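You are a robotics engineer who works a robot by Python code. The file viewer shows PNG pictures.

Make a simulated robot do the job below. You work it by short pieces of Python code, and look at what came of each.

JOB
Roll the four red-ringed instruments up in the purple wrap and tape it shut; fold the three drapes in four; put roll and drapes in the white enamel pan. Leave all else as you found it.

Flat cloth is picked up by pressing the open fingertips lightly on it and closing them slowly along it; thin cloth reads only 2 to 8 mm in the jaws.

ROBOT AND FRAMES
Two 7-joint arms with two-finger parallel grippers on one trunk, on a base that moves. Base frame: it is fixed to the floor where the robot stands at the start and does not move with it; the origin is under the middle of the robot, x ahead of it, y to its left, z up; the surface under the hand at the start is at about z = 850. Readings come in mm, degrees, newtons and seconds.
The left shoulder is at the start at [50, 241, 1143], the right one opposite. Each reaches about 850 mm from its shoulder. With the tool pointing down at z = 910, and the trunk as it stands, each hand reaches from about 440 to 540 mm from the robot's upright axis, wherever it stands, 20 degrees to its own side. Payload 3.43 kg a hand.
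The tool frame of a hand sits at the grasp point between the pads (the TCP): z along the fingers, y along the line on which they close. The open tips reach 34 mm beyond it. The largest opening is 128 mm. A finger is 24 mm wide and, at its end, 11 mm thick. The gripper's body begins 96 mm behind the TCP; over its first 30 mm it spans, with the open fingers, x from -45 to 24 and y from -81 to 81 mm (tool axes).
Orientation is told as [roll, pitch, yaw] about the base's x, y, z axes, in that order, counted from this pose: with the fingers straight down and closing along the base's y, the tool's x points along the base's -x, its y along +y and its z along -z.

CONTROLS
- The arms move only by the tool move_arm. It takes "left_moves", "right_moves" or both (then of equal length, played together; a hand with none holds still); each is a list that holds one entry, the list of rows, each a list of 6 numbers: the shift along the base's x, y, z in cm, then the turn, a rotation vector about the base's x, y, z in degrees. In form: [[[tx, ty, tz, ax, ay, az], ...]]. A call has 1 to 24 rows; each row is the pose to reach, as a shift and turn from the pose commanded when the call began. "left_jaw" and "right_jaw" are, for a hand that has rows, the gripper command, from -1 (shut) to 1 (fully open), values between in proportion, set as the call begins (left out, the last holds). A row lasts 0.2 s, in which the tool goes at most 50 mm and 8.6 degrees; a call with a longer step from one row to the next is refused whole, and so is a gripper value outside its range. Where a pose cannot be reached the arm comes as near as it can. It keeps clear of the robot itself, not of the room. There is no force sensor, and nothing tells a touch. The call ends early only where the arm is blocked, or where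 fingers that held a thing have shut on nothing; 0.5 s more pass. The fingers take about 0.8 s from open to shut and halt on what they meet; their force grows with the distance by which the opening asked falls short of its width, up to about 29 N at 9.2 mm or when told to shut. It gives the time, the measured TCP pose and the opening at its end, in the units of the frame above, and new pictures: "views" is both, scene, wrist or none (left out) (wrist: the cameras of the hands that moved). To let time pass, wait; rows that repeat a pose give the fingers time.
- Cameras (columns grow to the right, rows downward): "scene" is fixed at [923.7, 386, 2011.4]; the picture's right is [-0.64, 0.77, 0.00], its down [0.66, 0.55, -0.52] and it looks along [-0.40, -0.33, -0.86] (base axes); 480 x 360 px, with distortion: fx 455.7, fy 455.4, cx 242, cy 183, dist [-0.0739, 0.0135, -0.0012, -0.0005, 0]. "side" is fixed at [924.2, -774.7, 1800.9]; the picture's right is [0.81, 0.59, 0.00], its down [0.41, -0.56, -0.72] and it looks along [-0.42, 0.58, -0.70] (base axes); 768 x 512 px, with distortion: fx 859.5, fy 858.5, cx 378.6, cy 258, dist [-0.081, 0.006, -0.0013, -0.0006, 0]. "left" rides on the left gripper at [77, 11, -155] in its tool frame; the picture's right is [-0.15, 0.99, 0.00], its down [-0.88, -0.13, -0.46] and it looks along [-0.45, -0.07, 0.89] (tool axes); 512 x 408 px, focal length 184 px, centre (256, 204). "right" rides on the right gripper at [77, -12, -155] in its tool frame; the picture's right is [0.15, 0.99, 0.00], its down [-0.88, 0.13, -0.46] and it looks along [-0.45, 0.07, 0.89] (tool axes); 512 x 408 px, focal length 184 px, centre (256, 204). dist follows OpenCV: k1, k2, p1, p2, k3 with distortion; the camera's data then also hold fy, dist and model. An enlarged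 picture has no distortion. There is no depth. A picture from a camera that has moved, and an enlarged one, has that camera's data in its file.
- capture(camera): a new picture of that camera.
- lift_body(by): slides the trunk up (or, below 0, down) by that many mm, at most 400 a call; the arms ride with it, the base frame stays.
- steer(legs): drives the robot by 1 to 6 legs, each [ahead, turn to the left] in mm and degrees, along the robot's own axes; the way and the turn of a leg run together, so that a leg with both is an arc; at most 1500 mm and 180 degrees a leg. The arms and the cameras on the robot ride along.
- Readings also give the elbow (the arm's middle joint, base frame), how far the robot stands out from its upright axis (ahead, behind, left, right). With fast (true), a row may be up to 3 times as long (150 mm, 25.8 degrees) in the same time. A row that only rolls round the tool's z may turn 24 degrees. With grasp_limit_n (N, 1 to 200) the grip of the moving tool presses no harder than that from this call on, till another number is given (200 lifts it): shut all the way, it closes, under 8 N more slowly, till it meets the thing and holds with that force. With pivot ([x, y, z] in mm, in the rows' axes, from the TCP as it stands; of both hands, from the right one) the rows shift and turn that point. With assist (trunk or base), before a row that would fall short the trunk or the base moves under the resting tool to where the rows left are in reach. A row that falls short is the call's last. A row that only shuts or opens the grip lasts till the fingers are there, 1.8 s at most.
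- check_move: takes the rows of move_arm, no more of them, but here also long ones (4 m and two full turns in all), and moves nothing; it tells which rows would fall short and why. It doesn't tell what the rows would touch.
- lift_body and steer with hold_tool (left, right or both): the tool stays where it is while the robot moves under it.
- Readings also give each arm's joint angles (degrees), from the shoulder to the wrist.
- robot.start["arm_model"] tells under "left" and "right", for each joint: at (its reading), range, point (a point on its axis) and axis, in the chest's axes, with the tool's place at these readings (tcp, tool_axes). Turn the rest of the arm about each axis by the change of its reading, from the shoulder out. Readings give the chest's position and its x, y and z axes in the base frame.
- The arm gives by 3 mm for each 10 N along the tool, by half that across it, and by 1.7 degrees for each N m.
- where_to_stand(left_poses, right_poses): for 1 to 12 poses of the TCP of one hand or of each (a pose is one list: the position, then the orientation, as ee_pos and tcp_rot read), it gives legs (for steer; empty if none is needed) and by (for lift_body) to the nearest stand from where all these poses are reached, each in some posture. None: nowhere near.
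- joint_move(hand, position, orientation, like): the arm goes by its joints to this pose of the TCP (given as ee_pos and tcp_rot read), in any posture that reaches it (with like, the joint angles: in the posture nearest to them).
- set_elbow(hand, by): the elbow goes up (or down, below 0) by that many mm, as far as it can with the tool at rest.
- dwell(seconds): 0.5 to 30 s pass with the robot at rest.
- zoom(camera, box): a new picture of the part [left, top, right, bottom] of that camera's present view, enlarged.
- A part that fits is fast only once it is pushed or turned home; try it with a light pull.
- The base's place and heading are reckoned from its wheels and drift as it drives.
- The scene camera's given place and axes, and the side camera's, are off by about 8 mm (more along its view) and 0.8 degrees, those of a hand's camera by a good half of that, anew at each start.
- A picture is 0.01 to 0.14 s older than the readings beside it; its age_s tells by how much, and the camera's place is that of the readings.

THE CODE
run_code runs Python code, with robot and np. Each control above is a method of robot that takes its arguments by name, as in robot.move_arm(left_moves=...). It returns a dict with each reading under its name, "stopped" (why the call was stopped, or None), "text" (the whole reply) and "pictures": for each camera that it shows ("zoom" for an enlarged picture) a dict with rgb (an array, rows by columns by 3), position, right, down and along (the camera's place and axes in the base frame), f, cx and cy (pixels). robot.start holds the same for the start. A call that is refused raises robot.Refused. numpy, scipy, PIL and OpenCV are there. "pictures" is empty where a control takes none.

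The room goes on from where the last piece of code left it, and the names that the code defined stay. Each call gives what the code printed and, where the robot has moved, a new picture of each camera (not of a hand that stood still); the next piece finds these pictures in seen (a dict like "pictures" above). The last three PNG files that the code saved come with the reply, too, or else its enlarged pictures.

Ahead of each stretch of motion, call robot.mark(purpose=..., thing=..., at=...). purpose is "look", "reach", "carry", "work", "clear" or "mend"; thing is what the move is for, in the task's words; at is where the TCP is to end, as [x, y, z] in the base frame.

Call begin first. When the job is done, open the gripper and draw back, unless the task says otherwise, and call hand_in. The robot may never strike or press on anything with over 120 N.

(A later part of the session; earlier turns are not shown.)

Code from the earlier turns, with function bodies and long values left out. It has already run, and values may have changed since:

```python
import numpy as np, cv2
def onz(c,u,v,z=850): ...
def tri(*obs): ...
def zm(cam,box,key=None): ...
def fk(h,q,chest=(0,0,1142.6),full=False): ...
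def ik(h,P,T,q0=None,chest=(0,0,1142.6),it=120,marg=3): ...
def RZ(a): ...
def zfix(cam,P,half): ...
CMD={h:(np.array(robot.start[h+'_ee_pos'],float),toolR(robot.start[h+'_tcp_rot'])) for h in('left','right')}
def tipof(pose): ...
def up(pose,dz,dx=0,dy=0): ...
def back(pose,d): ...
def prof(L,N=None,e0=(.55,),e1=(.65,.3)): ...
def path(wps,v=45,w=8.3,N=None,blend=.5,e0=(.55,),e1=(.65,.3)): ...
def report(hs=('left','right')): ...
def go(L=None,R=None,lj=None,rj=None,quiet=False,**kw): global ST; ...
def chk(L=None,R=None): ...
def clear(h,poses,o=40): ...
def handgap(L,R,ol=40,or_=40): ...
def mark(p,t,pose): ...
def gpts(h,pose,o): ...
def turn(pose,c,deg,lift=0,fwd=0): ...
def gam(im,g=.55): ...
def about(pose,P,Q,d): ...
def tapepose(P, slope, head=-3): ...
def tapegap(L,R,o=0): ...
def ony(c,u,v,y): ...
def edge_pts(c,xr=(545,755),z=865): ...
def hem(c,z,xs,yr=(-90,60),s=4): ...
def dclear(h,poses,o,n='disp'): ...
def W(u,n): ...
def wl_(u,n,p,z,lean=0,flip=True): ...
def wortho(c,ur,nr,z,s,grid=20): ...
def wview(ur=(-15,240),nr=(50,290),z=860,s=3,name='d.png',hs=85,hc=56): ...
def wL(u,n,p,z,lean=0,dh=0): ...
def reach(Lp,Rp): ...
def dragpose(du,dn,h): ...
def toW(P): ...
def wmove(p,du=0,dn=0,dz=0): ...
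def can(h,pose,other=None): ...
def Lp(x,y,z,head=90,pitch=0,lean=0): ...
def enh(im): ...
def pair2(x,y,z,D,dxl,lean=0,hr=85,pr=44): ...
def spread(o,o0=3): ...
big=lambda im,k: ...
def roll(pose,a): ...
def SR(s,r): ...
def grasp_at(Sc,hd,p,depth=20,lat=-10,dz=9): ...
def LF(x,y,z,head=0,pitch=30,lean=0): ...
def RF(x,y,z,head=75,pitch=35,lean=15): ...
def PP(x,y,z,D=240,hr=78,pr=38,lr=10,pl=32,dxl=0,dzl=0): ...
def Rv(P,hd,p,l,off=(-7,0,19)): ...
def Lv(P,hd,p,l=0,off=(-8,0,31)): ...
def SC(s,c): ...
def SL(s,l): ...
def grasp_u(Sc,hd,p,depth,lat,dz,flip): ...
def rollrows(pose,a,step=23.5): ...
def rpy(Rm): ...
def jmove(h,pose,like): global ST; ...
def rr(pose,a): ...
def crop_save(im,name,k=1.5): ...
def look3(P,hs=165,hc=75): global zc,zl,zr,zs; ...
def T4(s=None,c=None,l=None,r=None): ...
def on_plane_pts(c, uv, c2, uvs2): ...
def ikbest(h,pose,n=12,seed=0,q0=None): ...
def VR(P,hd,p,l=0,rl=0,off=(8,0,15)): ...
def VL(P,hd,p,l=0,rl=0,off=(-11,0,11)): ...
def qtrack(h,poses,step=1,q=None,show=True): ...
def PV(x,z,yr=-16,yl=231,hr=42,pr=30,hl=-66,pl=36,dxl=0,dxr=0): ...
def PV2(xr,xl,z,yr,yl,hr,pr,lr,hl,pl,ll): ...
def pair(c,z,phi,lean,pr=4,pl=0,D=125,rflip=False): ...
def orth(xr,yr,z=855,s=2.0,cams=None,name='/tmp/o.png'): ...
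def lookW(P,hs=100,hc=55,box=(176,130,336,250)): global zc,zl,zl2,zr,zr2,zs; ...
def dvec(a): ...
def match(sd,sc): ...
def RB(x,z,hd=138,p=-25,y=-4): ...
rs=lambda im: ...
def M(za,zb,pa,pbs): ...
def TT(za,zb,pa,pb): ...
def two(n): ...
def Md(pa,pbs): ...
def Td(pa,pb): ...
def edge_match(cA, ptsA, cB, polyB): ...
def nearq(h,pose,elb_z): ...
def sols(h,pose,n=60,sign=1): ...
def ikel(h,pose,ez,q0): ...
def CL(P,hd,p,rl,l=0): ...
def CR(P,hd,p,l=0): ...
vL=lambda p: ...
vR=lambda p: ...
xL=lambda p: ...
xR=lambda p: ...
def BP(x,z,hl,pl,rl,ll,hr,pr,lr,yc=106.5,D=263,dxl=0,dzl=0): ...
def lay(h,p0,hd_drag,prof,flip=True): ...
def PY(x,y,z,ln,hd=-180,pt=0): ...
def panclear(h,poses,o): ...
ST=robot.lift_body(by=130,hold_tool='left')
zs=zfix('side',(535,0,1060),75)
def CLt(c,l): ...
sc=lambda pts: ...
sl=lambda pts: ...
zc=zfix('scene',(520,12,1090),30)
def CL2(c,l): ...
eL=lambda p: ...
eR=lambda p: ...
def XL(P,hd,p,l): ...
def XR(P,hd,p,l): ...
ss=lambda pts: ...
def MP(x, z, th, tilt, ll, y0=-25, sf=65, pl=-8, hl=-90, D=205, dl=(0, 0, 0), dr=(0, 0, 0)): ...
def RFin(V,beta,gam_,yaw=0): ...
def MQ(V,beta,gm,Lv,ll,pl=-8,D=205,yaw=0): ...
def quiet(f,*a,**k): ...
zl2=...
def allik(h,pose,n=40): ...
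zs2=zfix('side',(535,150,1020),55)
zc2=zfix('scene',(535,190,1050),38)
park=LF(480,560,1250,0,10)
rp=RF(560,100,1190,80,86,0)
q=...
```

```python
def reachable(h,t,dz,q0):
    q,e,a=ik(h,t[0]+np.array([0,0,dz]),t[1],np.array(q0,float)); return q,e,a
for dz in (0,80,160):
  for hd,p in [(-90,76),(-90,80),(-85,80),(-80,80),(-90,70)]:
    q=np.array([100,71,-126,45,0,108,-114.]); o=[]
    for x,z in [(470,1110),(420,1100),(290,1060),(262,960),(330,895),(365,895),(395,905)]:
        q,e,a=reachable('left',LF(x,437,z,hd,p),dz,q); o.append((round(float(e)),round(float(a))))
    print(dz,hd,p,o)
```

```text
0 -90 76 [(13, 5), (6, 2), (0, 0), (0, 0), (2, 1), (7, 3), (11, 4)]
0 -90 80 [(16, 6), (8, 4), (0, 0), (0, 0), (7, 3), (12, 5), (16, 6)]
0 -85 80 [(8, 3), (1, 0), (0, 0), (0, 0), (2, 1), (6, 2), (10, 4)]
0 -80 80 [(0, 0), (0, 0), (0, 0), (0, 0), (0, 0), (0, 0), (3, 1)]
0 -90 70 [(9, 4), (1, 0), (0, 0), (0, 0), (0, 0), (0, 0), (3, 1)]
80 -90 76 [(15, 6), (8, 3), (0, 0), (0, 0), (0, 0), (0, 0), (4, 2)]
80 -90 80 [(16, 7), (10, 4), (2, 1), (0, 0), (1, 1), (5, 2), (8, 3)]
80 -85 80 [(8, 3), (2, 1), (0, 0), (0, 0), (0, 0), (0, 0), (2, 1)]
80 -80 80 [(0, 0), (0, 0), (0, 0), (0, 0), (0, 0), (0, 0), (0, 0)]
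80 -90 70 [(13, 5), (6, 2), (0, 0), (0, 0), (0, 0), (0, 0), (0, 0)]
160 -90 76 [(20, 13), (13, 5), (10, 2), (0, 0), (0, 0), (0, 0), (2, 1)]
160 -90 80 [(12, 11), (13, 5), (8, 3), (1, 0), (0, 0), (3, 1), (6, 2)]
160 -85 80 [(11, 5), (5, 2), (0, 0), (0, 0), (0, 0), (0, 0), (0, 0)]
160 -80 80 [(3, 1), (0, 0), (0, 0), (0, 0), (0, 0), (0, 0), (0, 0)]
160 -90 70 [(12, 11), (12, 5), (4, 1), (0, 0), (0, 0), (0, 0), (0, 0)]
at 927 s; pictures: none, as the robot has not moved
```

```python
def rotz_about(pose,c,deg,d=(0,0,0)):
    c=np.array([c[0],c[1],0.]); M=RZ(deg); return (M@(pose[0]-c)+c+np.array(d,float),M@pose[1])
r0=CMD['right']; r1=rotz_about(r0,(533,160),11,(-62,-15,0))
print(tipof(r1))
hem=np.array([(493,100,997),(533,117,997),(557,142,997),(556,207,997),(535,216,997)],float)
hem1=np.array([rotz_about((h,np.eye(3)),(533,160),11,(-62,-15,0))[0] for h in hem]); print(hem1.round())
pre=LF(474,262,1012,-91,88)
WL=[CMD['left'],LF(440,300,1185,20,10),LF(455,335,1100,-50,48),pre]
PL=path(WL); N=len(PL); k=5
PR=[r0]*k+path([r0,r1],N=N-k-3)+[r1]*3
chk(PL,PR); handgap(PL,PR,76,11); clear('left',PL,76)
qtrack('left',PL,2)
gl=LF(472,95,1016,-91,95)
print(can('left',gl,r1)); t=gl; print(ik('left',t[0],t[1],np.array([60,30,-60,35,-32,96,-105.])))
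```

```text
[ 497.14369707  204.99354966 1191.44194821]
[[443.  78. 997.]
 [479. 103. 997.]
 [498. 132. 997.]
 [485. 196. 997.]
 [462. 200. 997.]]
chk 24 every row is in reach
handgap (np.float64(48.2), 0, 'fing', 'fing')
left clear {}
   [127, 39, -98, 88, -63, 106, 116] 0.1 0.0 [254.0, 422.0, 1378.0]
   [127, 45, -97, 94, -67, 107, 100] 0.0 0.0 [240.0, 445.0, 1367.0]
   [126, 51, -96, 99, -71, 106, 83] 0.0 0.0 [221.0, 469.0, 1353.0]
   [125, 59, -94, 106, -75, 103, 67] 0.0 0.0 [196.0, 496.0, 1331.0]
   [123, 68, -92, 113, -79, 95, 50] 0.0 0.0 [161.0, 522.0, 1301.0]
   [120, 79, -92, 118, -80, 85, 31] 0.0 0.0 [119.0, 542.0, 1268.0]
   [116, 88, -93, 119, -77, 74, 8] 0.0 0.0 [76.0, 550.0, 1241.0]
   [112, 94, -97, 116, -67, 63, -19] 0.1 0.0 [47.0, 552.0, 1225.0]
   [109, 94, -105, 108, -48, 57, -51] 0.1 0.0 [47.0, 552.0, 1223.0]
   [103, 87, -114, 95, -23, 60, -84] 0.1 0.0 [84.0, 550.0, 1229.0]
   [92, 74, -118, 79, -1, 73, -110] 0.1 0.0 [153.0, 534.0, 1224.0]
   [80, 60, -117, 60, 10, 90, -122] 0.0 0.0 [217.0, 500.0, 1191.0]
   [78, 57, -116, 56, 12, 94, -124] 0.0 0.0 [228.0, 492.0, 1182.0]
ok
(array([  38.24257656,   46.63474926,  -52.13676027,   76.7570348 ,
        -21.91176403,   70.90003057, -103.56807702]), np.float64(0.018087322142395904), np.float64(0.004403191357171184))
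at 927 s; pictures: scene, side
```

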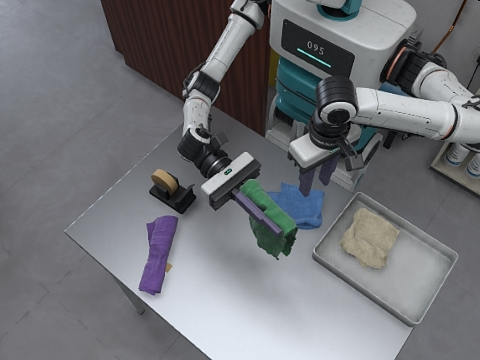

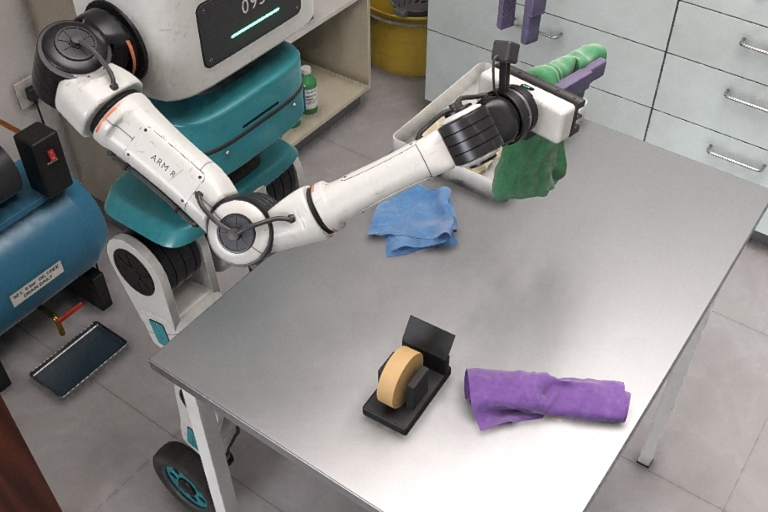

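```python
mark('reach','green drape',pre)
go(PL,PR,lj=76)
lookW((470,160,1040),hs=90,hc=55,box=(176,60,336,230))
```

```text
t 931.8 rows 24 chest z 1231.2
  left tip [ 472.9  261.7 1012.3] err [-1.1 -0.3  0.2] 0.1 open 75.5 q [76, 57, -113, 56, 10, 94, -123]
  right tip [ 497.   205.  1192.3] err [-0.1 -0.   0.9] 0.3 open 10.4 q [56, 3, -40, 80, -79, 57, -49]
at 932 s; pictures: scene, right, left, side, a.png, b.png, c.png
```

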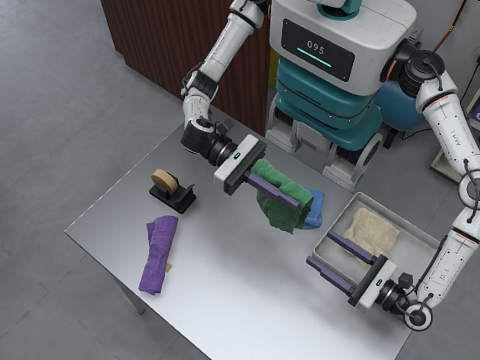

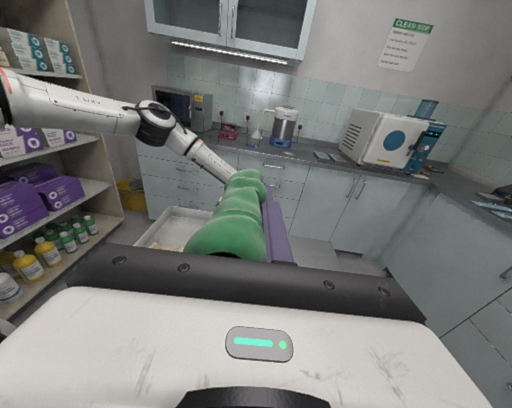

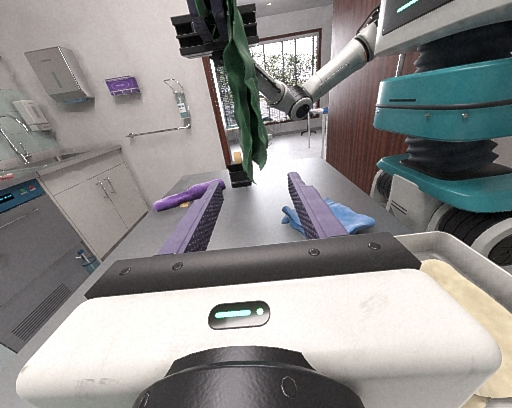

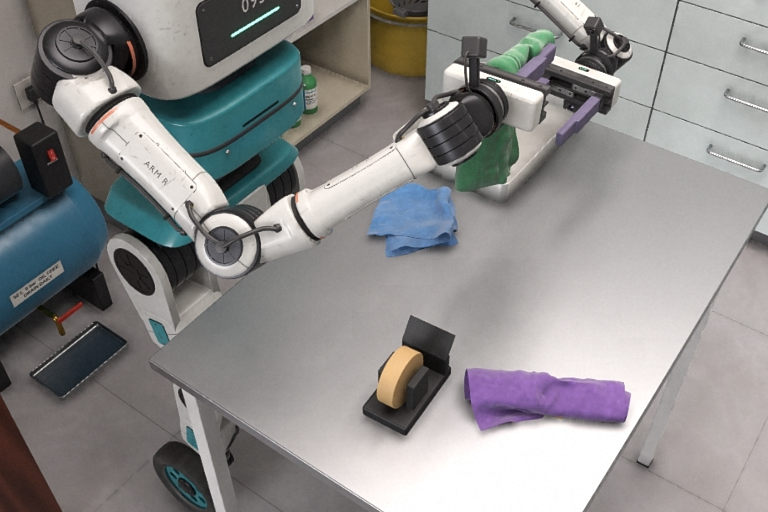

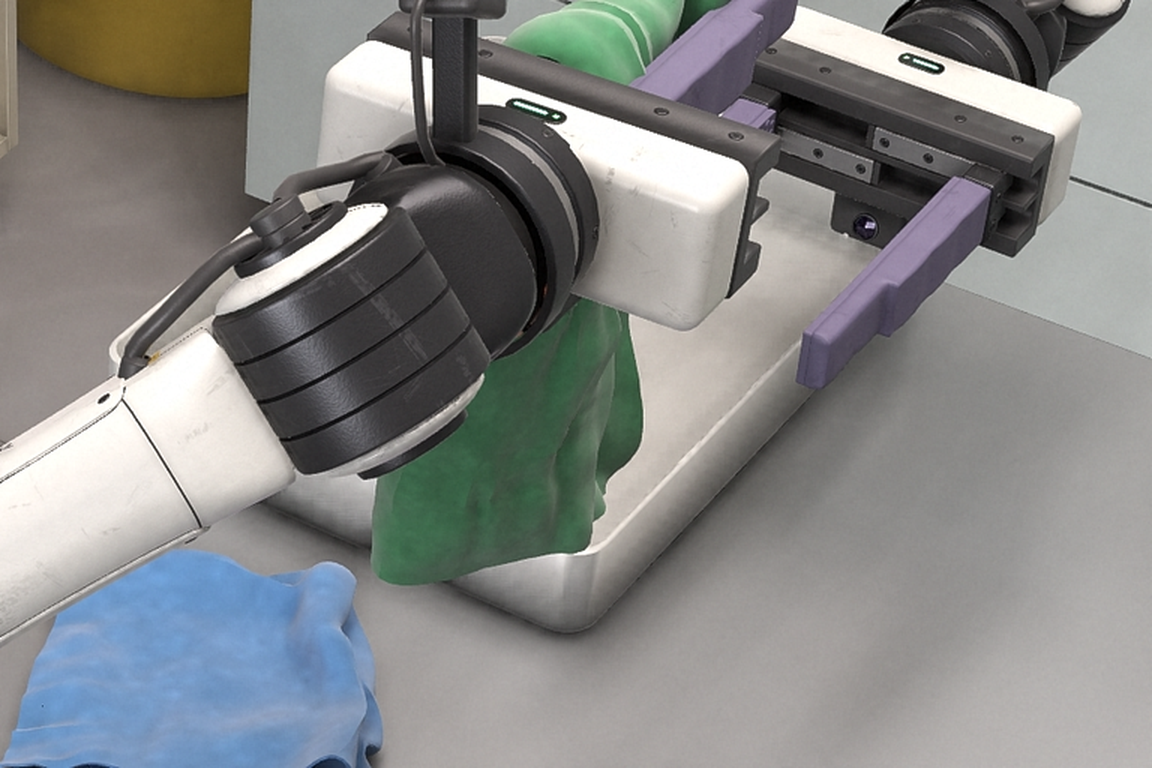

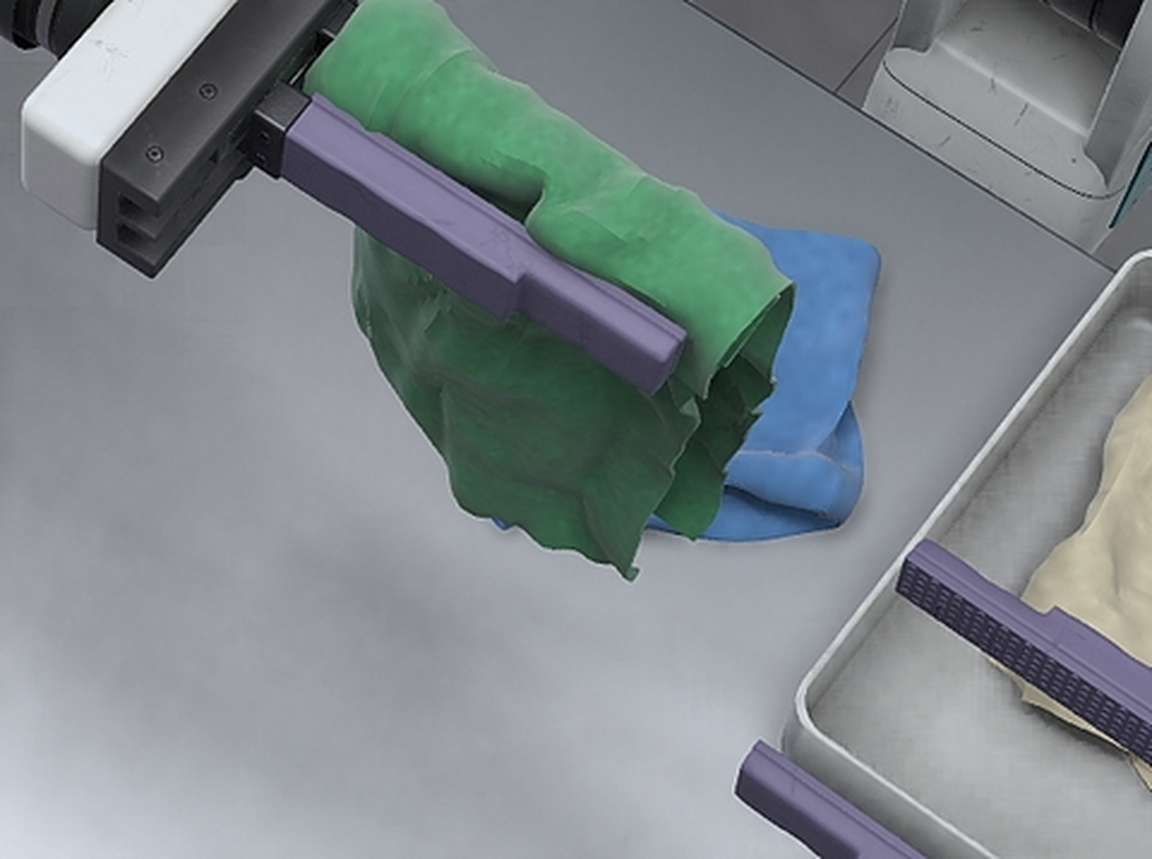

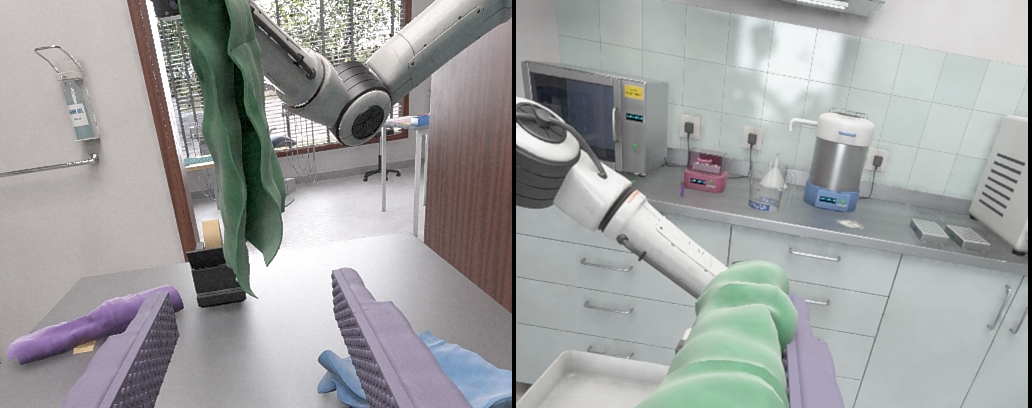

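```python
print('A',tri((zl2,256,297),(zc,634/2.4,577/2.4)))
print('B',tri((zl2,268,265),(zc,697/2.4,540/2.4)))
zl3=zm('left',[215,110,285,200]); crop_save(gam(zl3['rgb'],.55),'/tmp/c.png',2)
zs2=zfix('side',(470,140,1010),45); crop_save(gam(zs2['rgb'],.55),'/tmp/a.png',1.5)
for z in (985,995,1005):
    print(z,' side',[onz(zs,u/1.5,v/1.5,z)[:2].round().tolist() for u,v in [(373,570),(400,584),(480,566),(585,550),(604,510),(640,440)]])
    print('   scene',[onz(zc,u/2.4,v/2.4,z)[:2].round().tolist() for u,v in [(460,505),(545,545),(610,565),(655,520)]])
```

```text
A (array([475.4, 192.4, 989.2]), array([1.5, 1.5]))
B (array([ 464.4,  205.3, 1013.4]), array([0.6, 0.6]))
985  side [[434.0, 94.0], [445.0, 92.0], [463.0, 117.0], [489.0, 147.0], [483.0, 171.0], [473.0, 215.0]]
   scene [[489.0, 134.0], [484.0, 163.0], [476.0, 184.0], [455.0, 186.0]]
995  side [[440.0, 83.0], [451.0, 82.0], [469.0, 106.0], [494.0, 136.0], [489.0, 159.0], [479.0, 202.0]]
   scene [[493.0, 136.0], [488.0, 166.0], [481.0, 186.0], [459.0, 188.0]]
1005  side [[446.0, 72.0], [457.0, 71.0], [474.0, 96.0], [500.0, 124.0], [494.0, 147.0], [485.0, 190.0]]
   scene [[498.0, 139.0], [492.0, 168.0], [485.0, 188.0], [464.0, 190.0]]
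at 932 s; pictures: c.png, a.png
```

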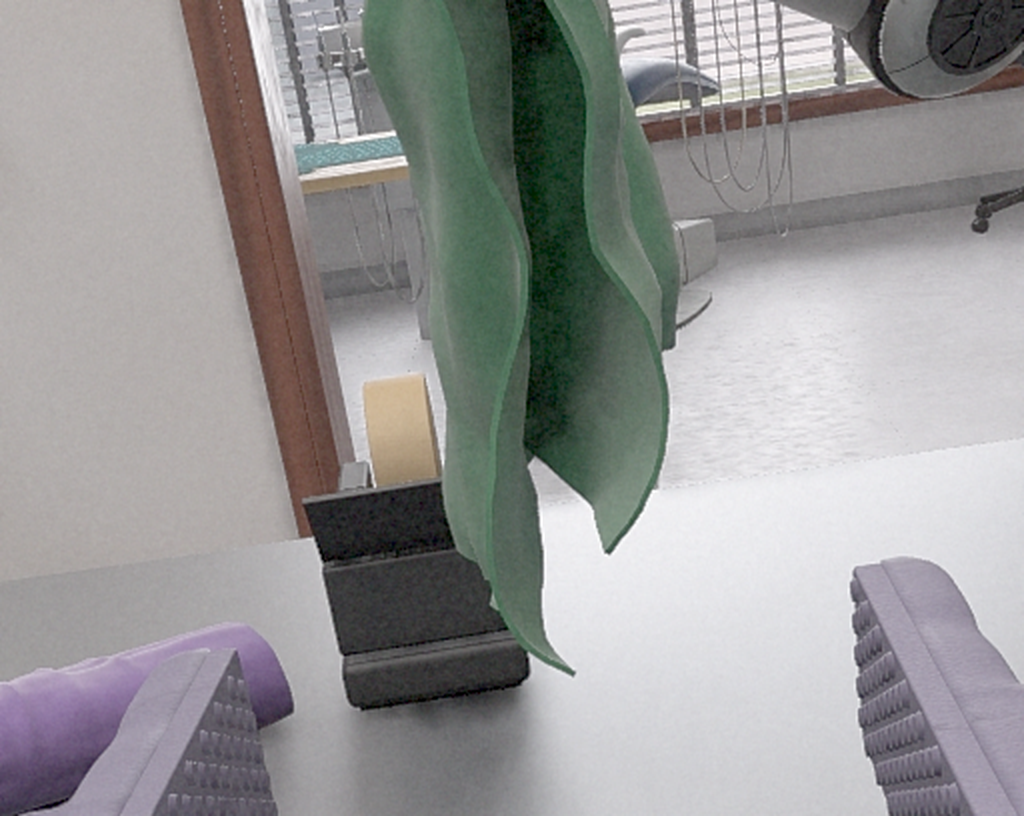

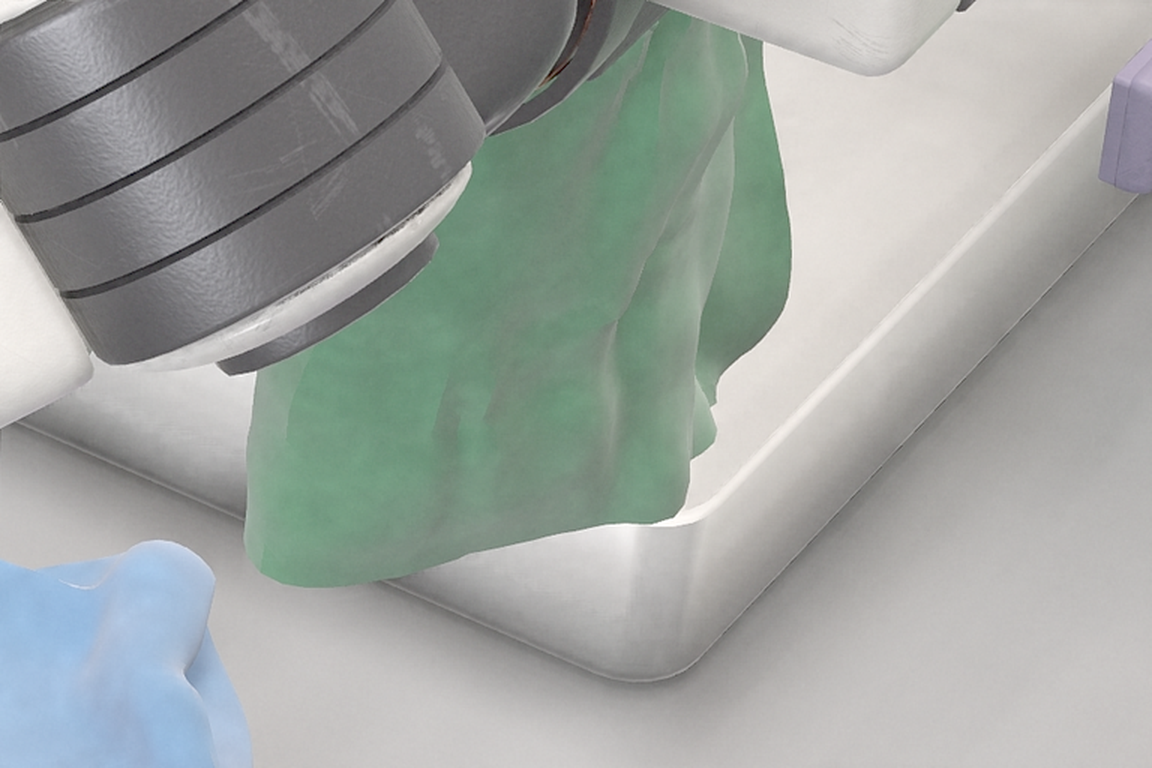

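```python
print('fold',tri((zl3,672/2,347/2),(zs2,250/1.5,555/1.5)))
gl=LF(469,101,1028,-91,93)
P=path([CMD['left'],back(gl,110),gl],v=32)
t=chk(L=P); handgap(P,[CMD['right']],76,11); clear('left',P,76)
if 'every row' in t:
    mark('reach','green drape',gl)
    go(L=P)
    lookW((470,150,1040),hs=70,hc=50,box=(176,90,336,250))
```

```text
fold (array([ 446.2,   68.1, 1010.3]), array([2.2, 2.2]))
chk 7 every row is in reach
handgap (np.float64(94.2), 6, 'cam', 'fing')
left clear {}
t 933.6 rows 7 chest z 1229.3
  left tip [ 468.4  100.8 1027.7] err [-0.5 -0.2 -0.2] 0.3 open 75.5 q [78, 53, -112, 80, 16, 68, -127]
at 934 s; pictures: scene, left, side, a.png, b.png, c.png
```

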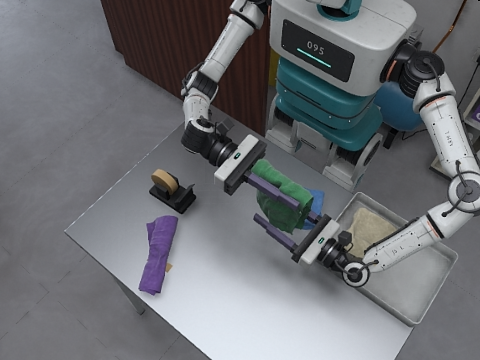

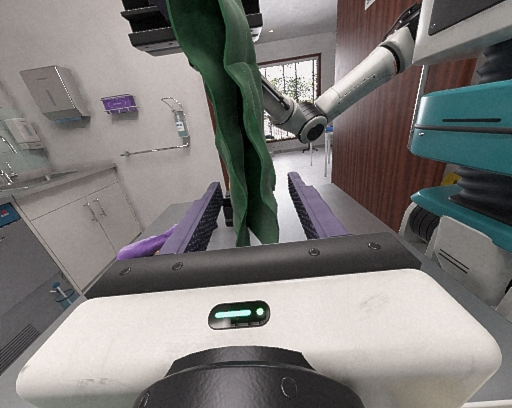

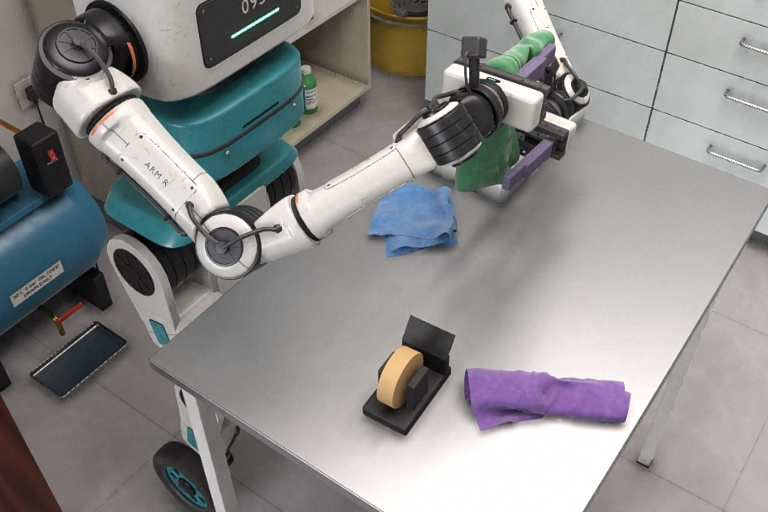

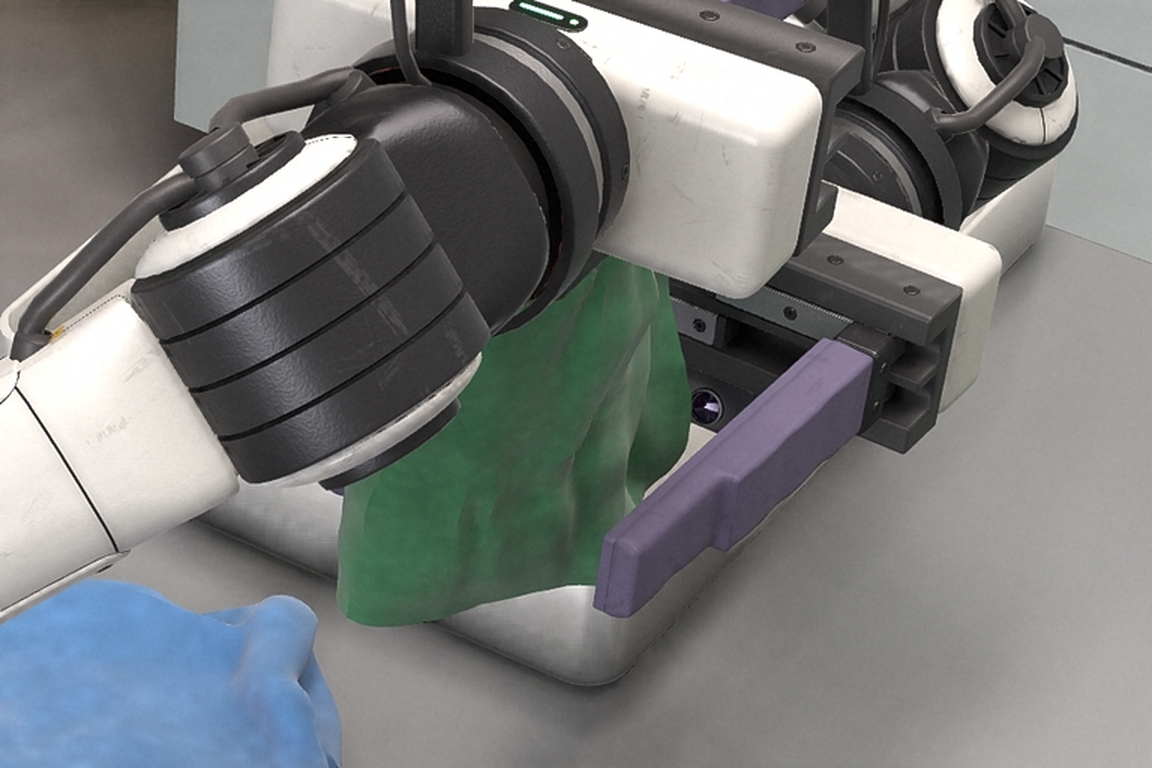

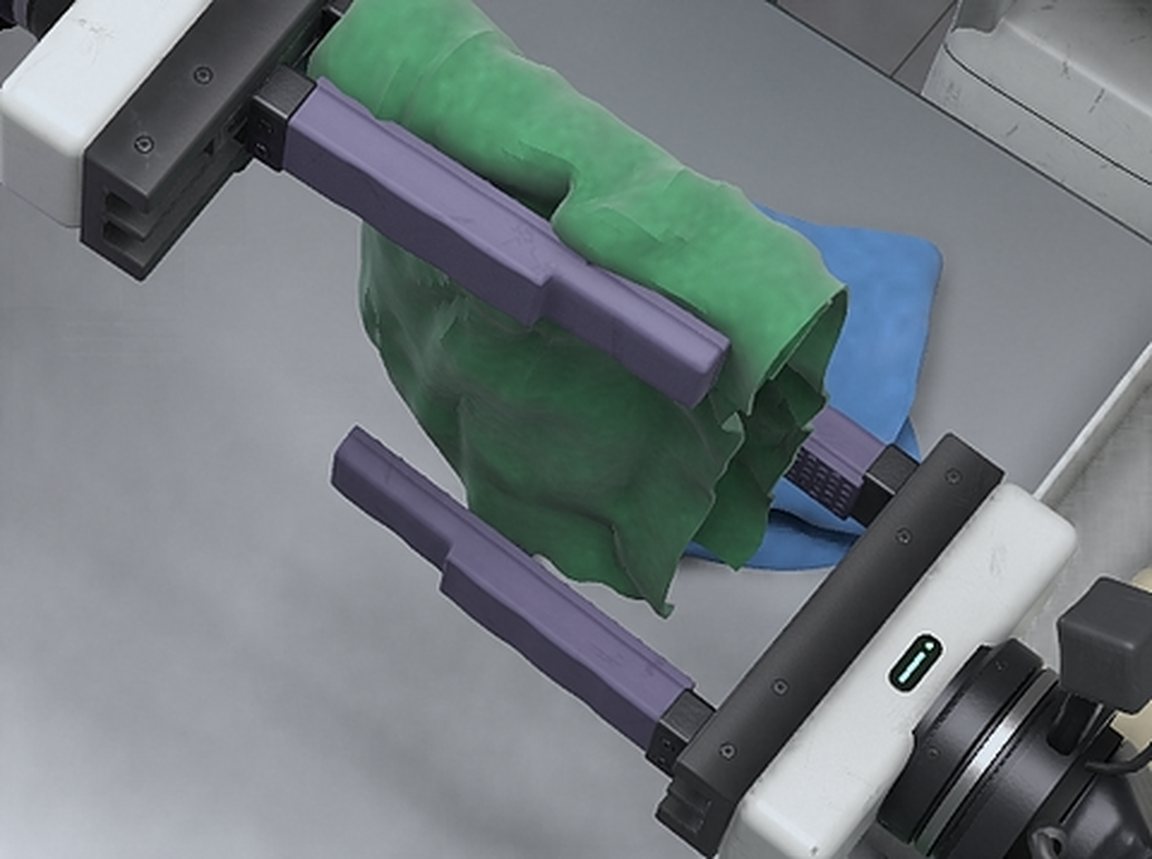

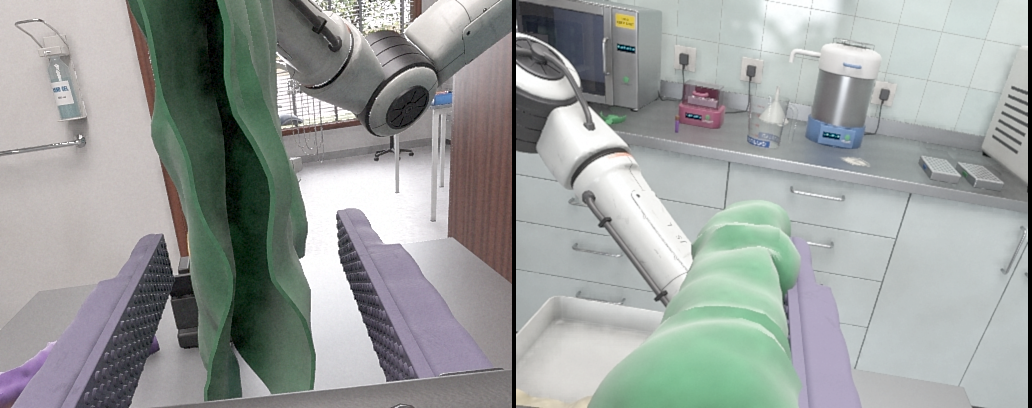

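```python
mark('work','green drape',gl)
go(L=[gl],lj=0,grasp_limit_n=15)
report()
lookW((470,150,1040),hs=70,hc=50,box=(176,90,336,250))
```

```text
t 936.9 rows 1 chest z 1229.3
  left tip [ 468.4  100.6 1027.6] err [-0.6 -0.3 -0.3] 0.2 open 3.0 q [78, 53, -112, 80, 16, 68, -127]
  left tip [ 468.4  100.6 1027.6] err [-0.6 -0.3 -0.3] 0.2 open 3.0 q [78, 53, -112, 80, 16, 68, -127]
  right tip [ 497.   205.1 1192. ] err [-0.1  0.1  0.6] 0.3 open 10.4 q [56, 3, -40, 80, -79, 57, -48]
at 937 s; pictures: scene, left, side, a.png, b.png, c.png
```

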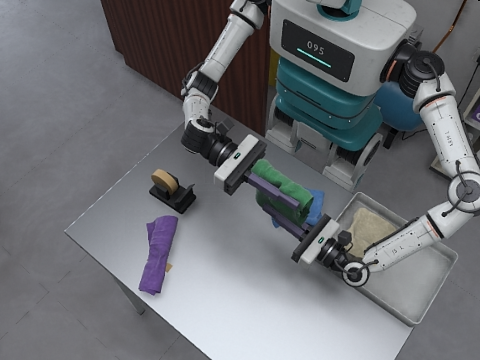

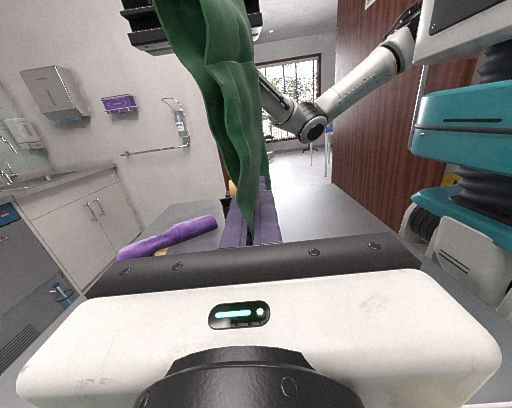

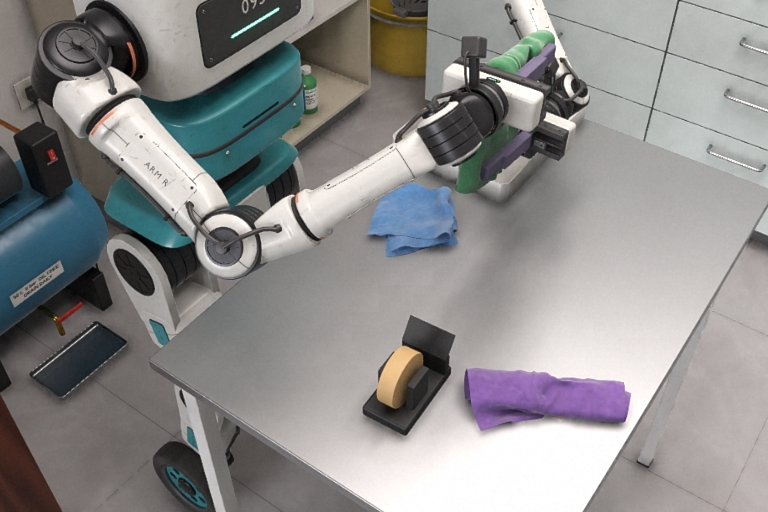

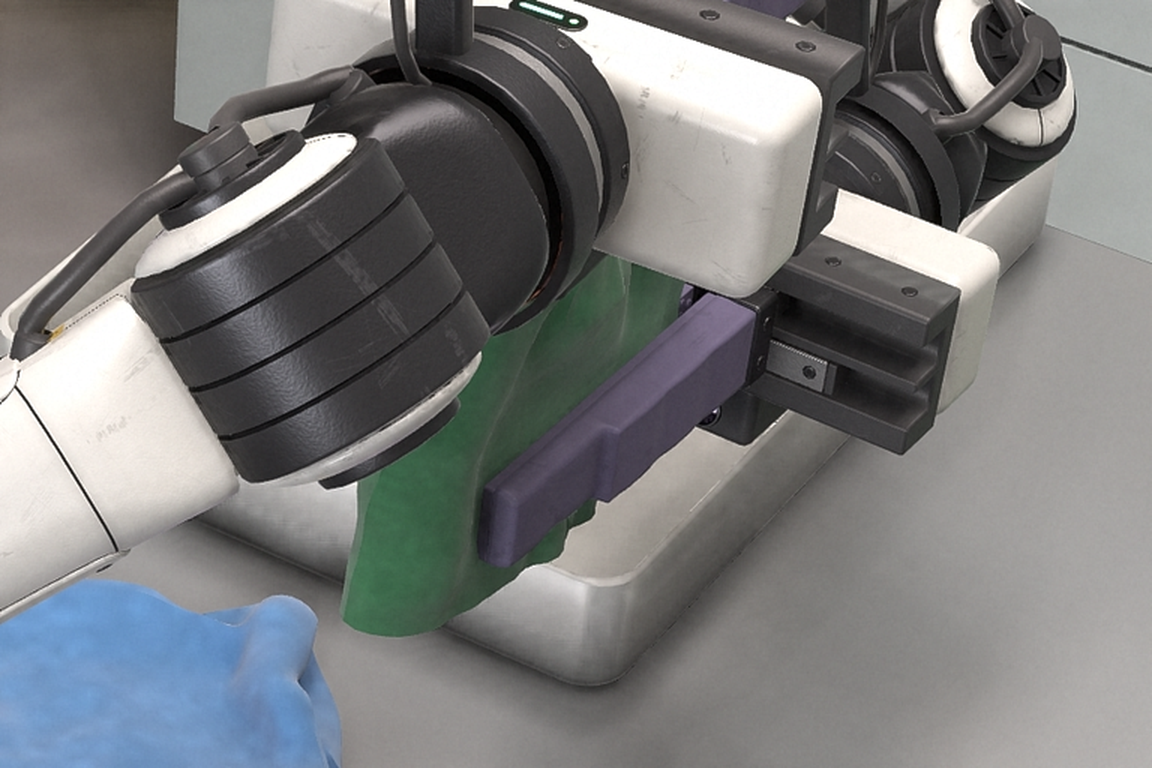

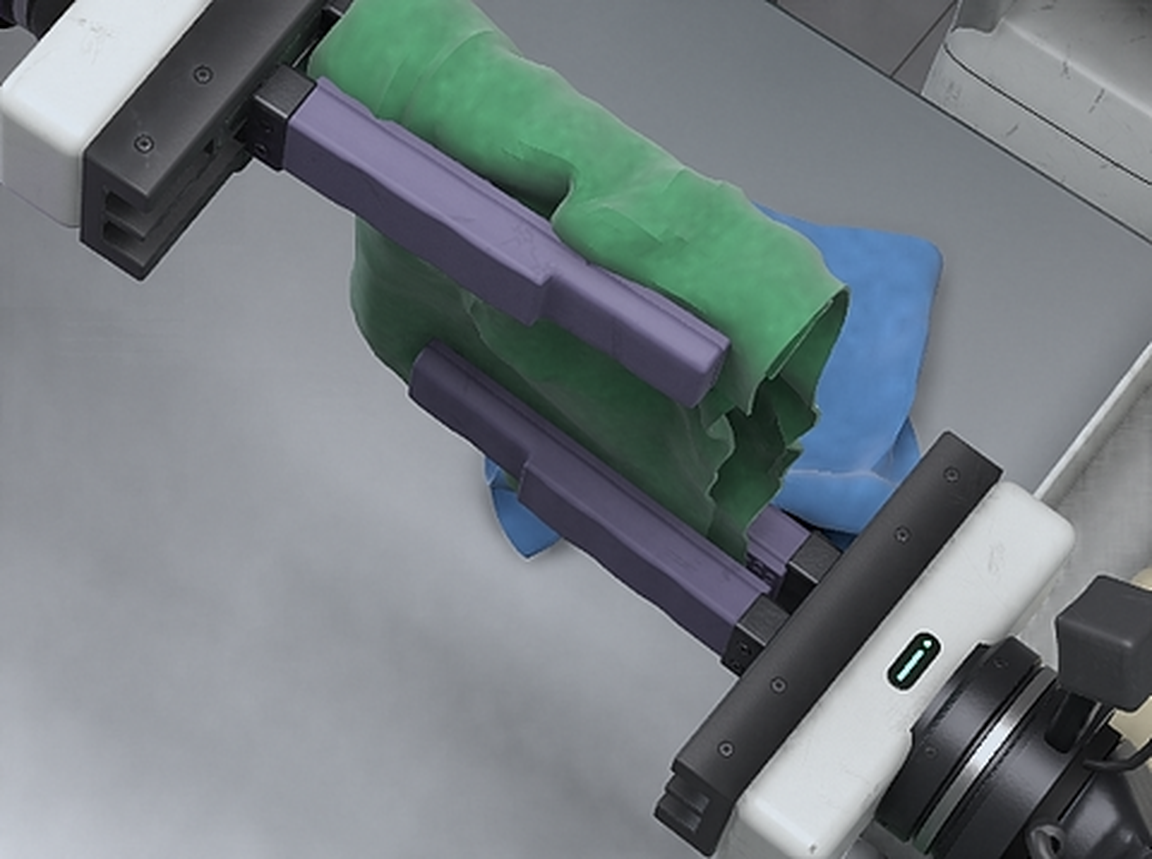

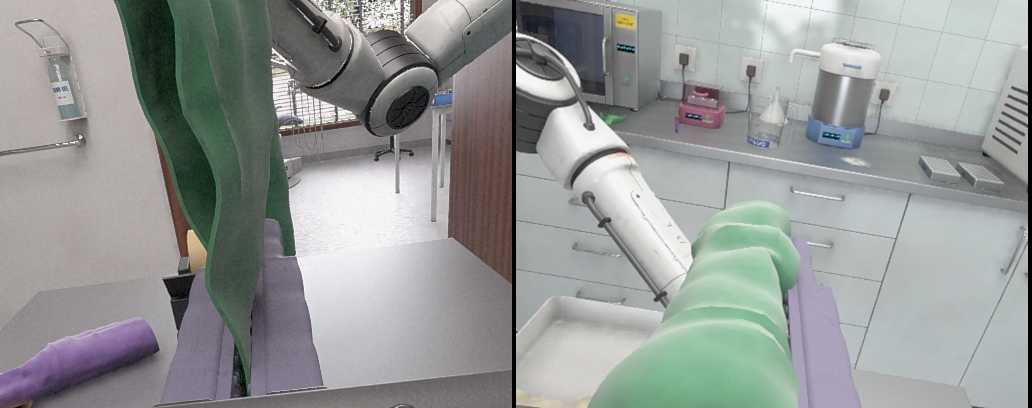

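```python
r0=CMD['right']; Ls=[];Rs=[]
for s in prof(1.0,9,(.55,),(.65,.3)):
    a=np.radians(-9.7+72*s); r=166-30*s
    lb=np.array([469+45*s,1028+112*s])
    rb=lb+r*np.array([-np.sin(a),np.cos(a)])
    Ls.append(up(gl,lb[1]-1028,lb[0]-469,0)); Rs.append(up(r0,rb[1]-1191.6,rb[0]-497,-8*s))
for a,b in zip(Ls,Rs): print(tipof(a).round(),tipof(b).round())
t=chk(Ls,Rs); handgap(Ls,Rs,4,11)
r2=up(Rs[-1],30,-62,-75); print(can('right',r2,Ls[-1])); handgap([Ls[-1]],path([Rs[-1],r2]),4,44)
```

```text
[ 472.  101. 1036.] [ 485.  204. 1199.]
[ 478.  101. 1051.] [ 464.  203. 1210.]
[ 484.  101. 1066.] [ 445.  202. 1217.]
[ 490.  101. 1081.] [ 428.  201. 1219.]
[ 496.  101. 1096.] [ 414.  200. 1218.]
[ 502.  101. 1111.] [ 403.  199. 1215.]
[ 508.  101. 1126.] [ 397.  198. 1209.]
[ 512.  101. 1136.] [ 394.  197. 1205.]
[ 514.  101. 1140.] [ 394.  197. 1203.]
chk 9 every row is in reach
handgap (np.float64(52.6), 8, 'fing', 'body')
ok
handgap (np.float64(70.1), 0, 'body', 'fing')
at 937 s; pictures: scene, side
```

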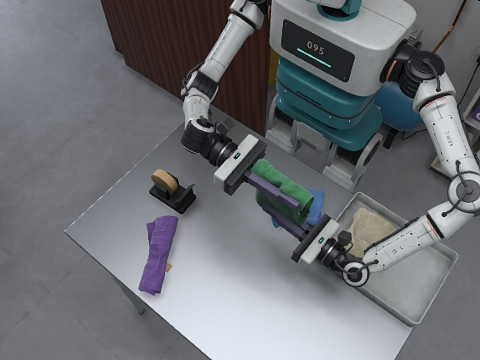

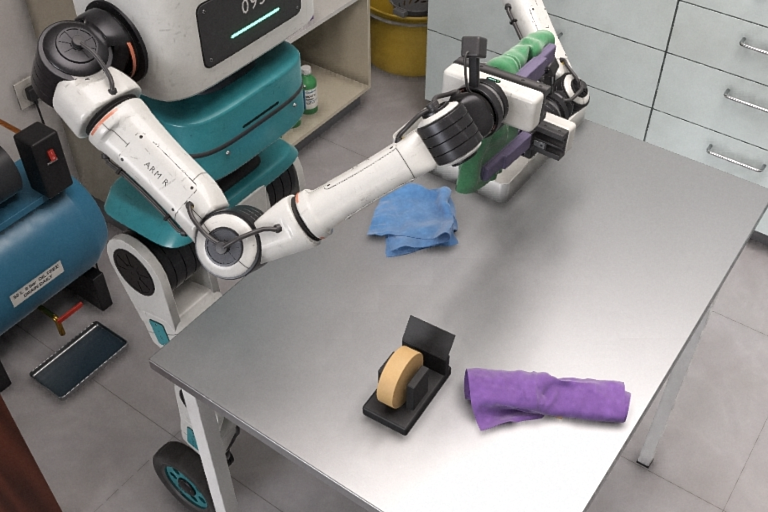

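```python
Ls=[];Rs=[]
for s in prof(1.0,8,(.55,),(.65,.3)):
    a=np.radians(-9.7+66*s); r=166-44*s
    lb=np.array([469+40*s,1028+107*s])
    rb=lb+r*np.array([-np.sin(a),np.cos(a)])
    Ls.append(up(gl,lb[1]-1028,lb[0]-469,0)); Rs.append(up(r0,rb[1]-1191.6,rb[0]-497,-6*s))
t=chk(Ls,Rs); handgap(Ls,Rs,4,11)
if 'every row' in t:
    mark('work','green drape',Ls[-1])
    go(Ls,Rs)
    lookW((460,150,1150),hs=90,hc=60,box=(176,60,400,250))
```

```text
chk 8 every row is in reach
handgap (np.float64(49.9), 7, 'fing', 'body')
t 939.3 rows 8 chest z 1231.8
  left tip [ 508.4  101.1 1134.6] err [-0.6  0.2 -0.3] 0.2 open 3.0 q [90, 53, -110, 80, 16, 68, -113]
  right tip [ 407.3  199.5 1202.7] err [-0.3  0.5  0.2] 0.3 open 10.4 q [50, 10, -44, 104, -89, 51, -30]
at 939 s; pictures: scene, right, left, side, a.png, b.png, c.png
```

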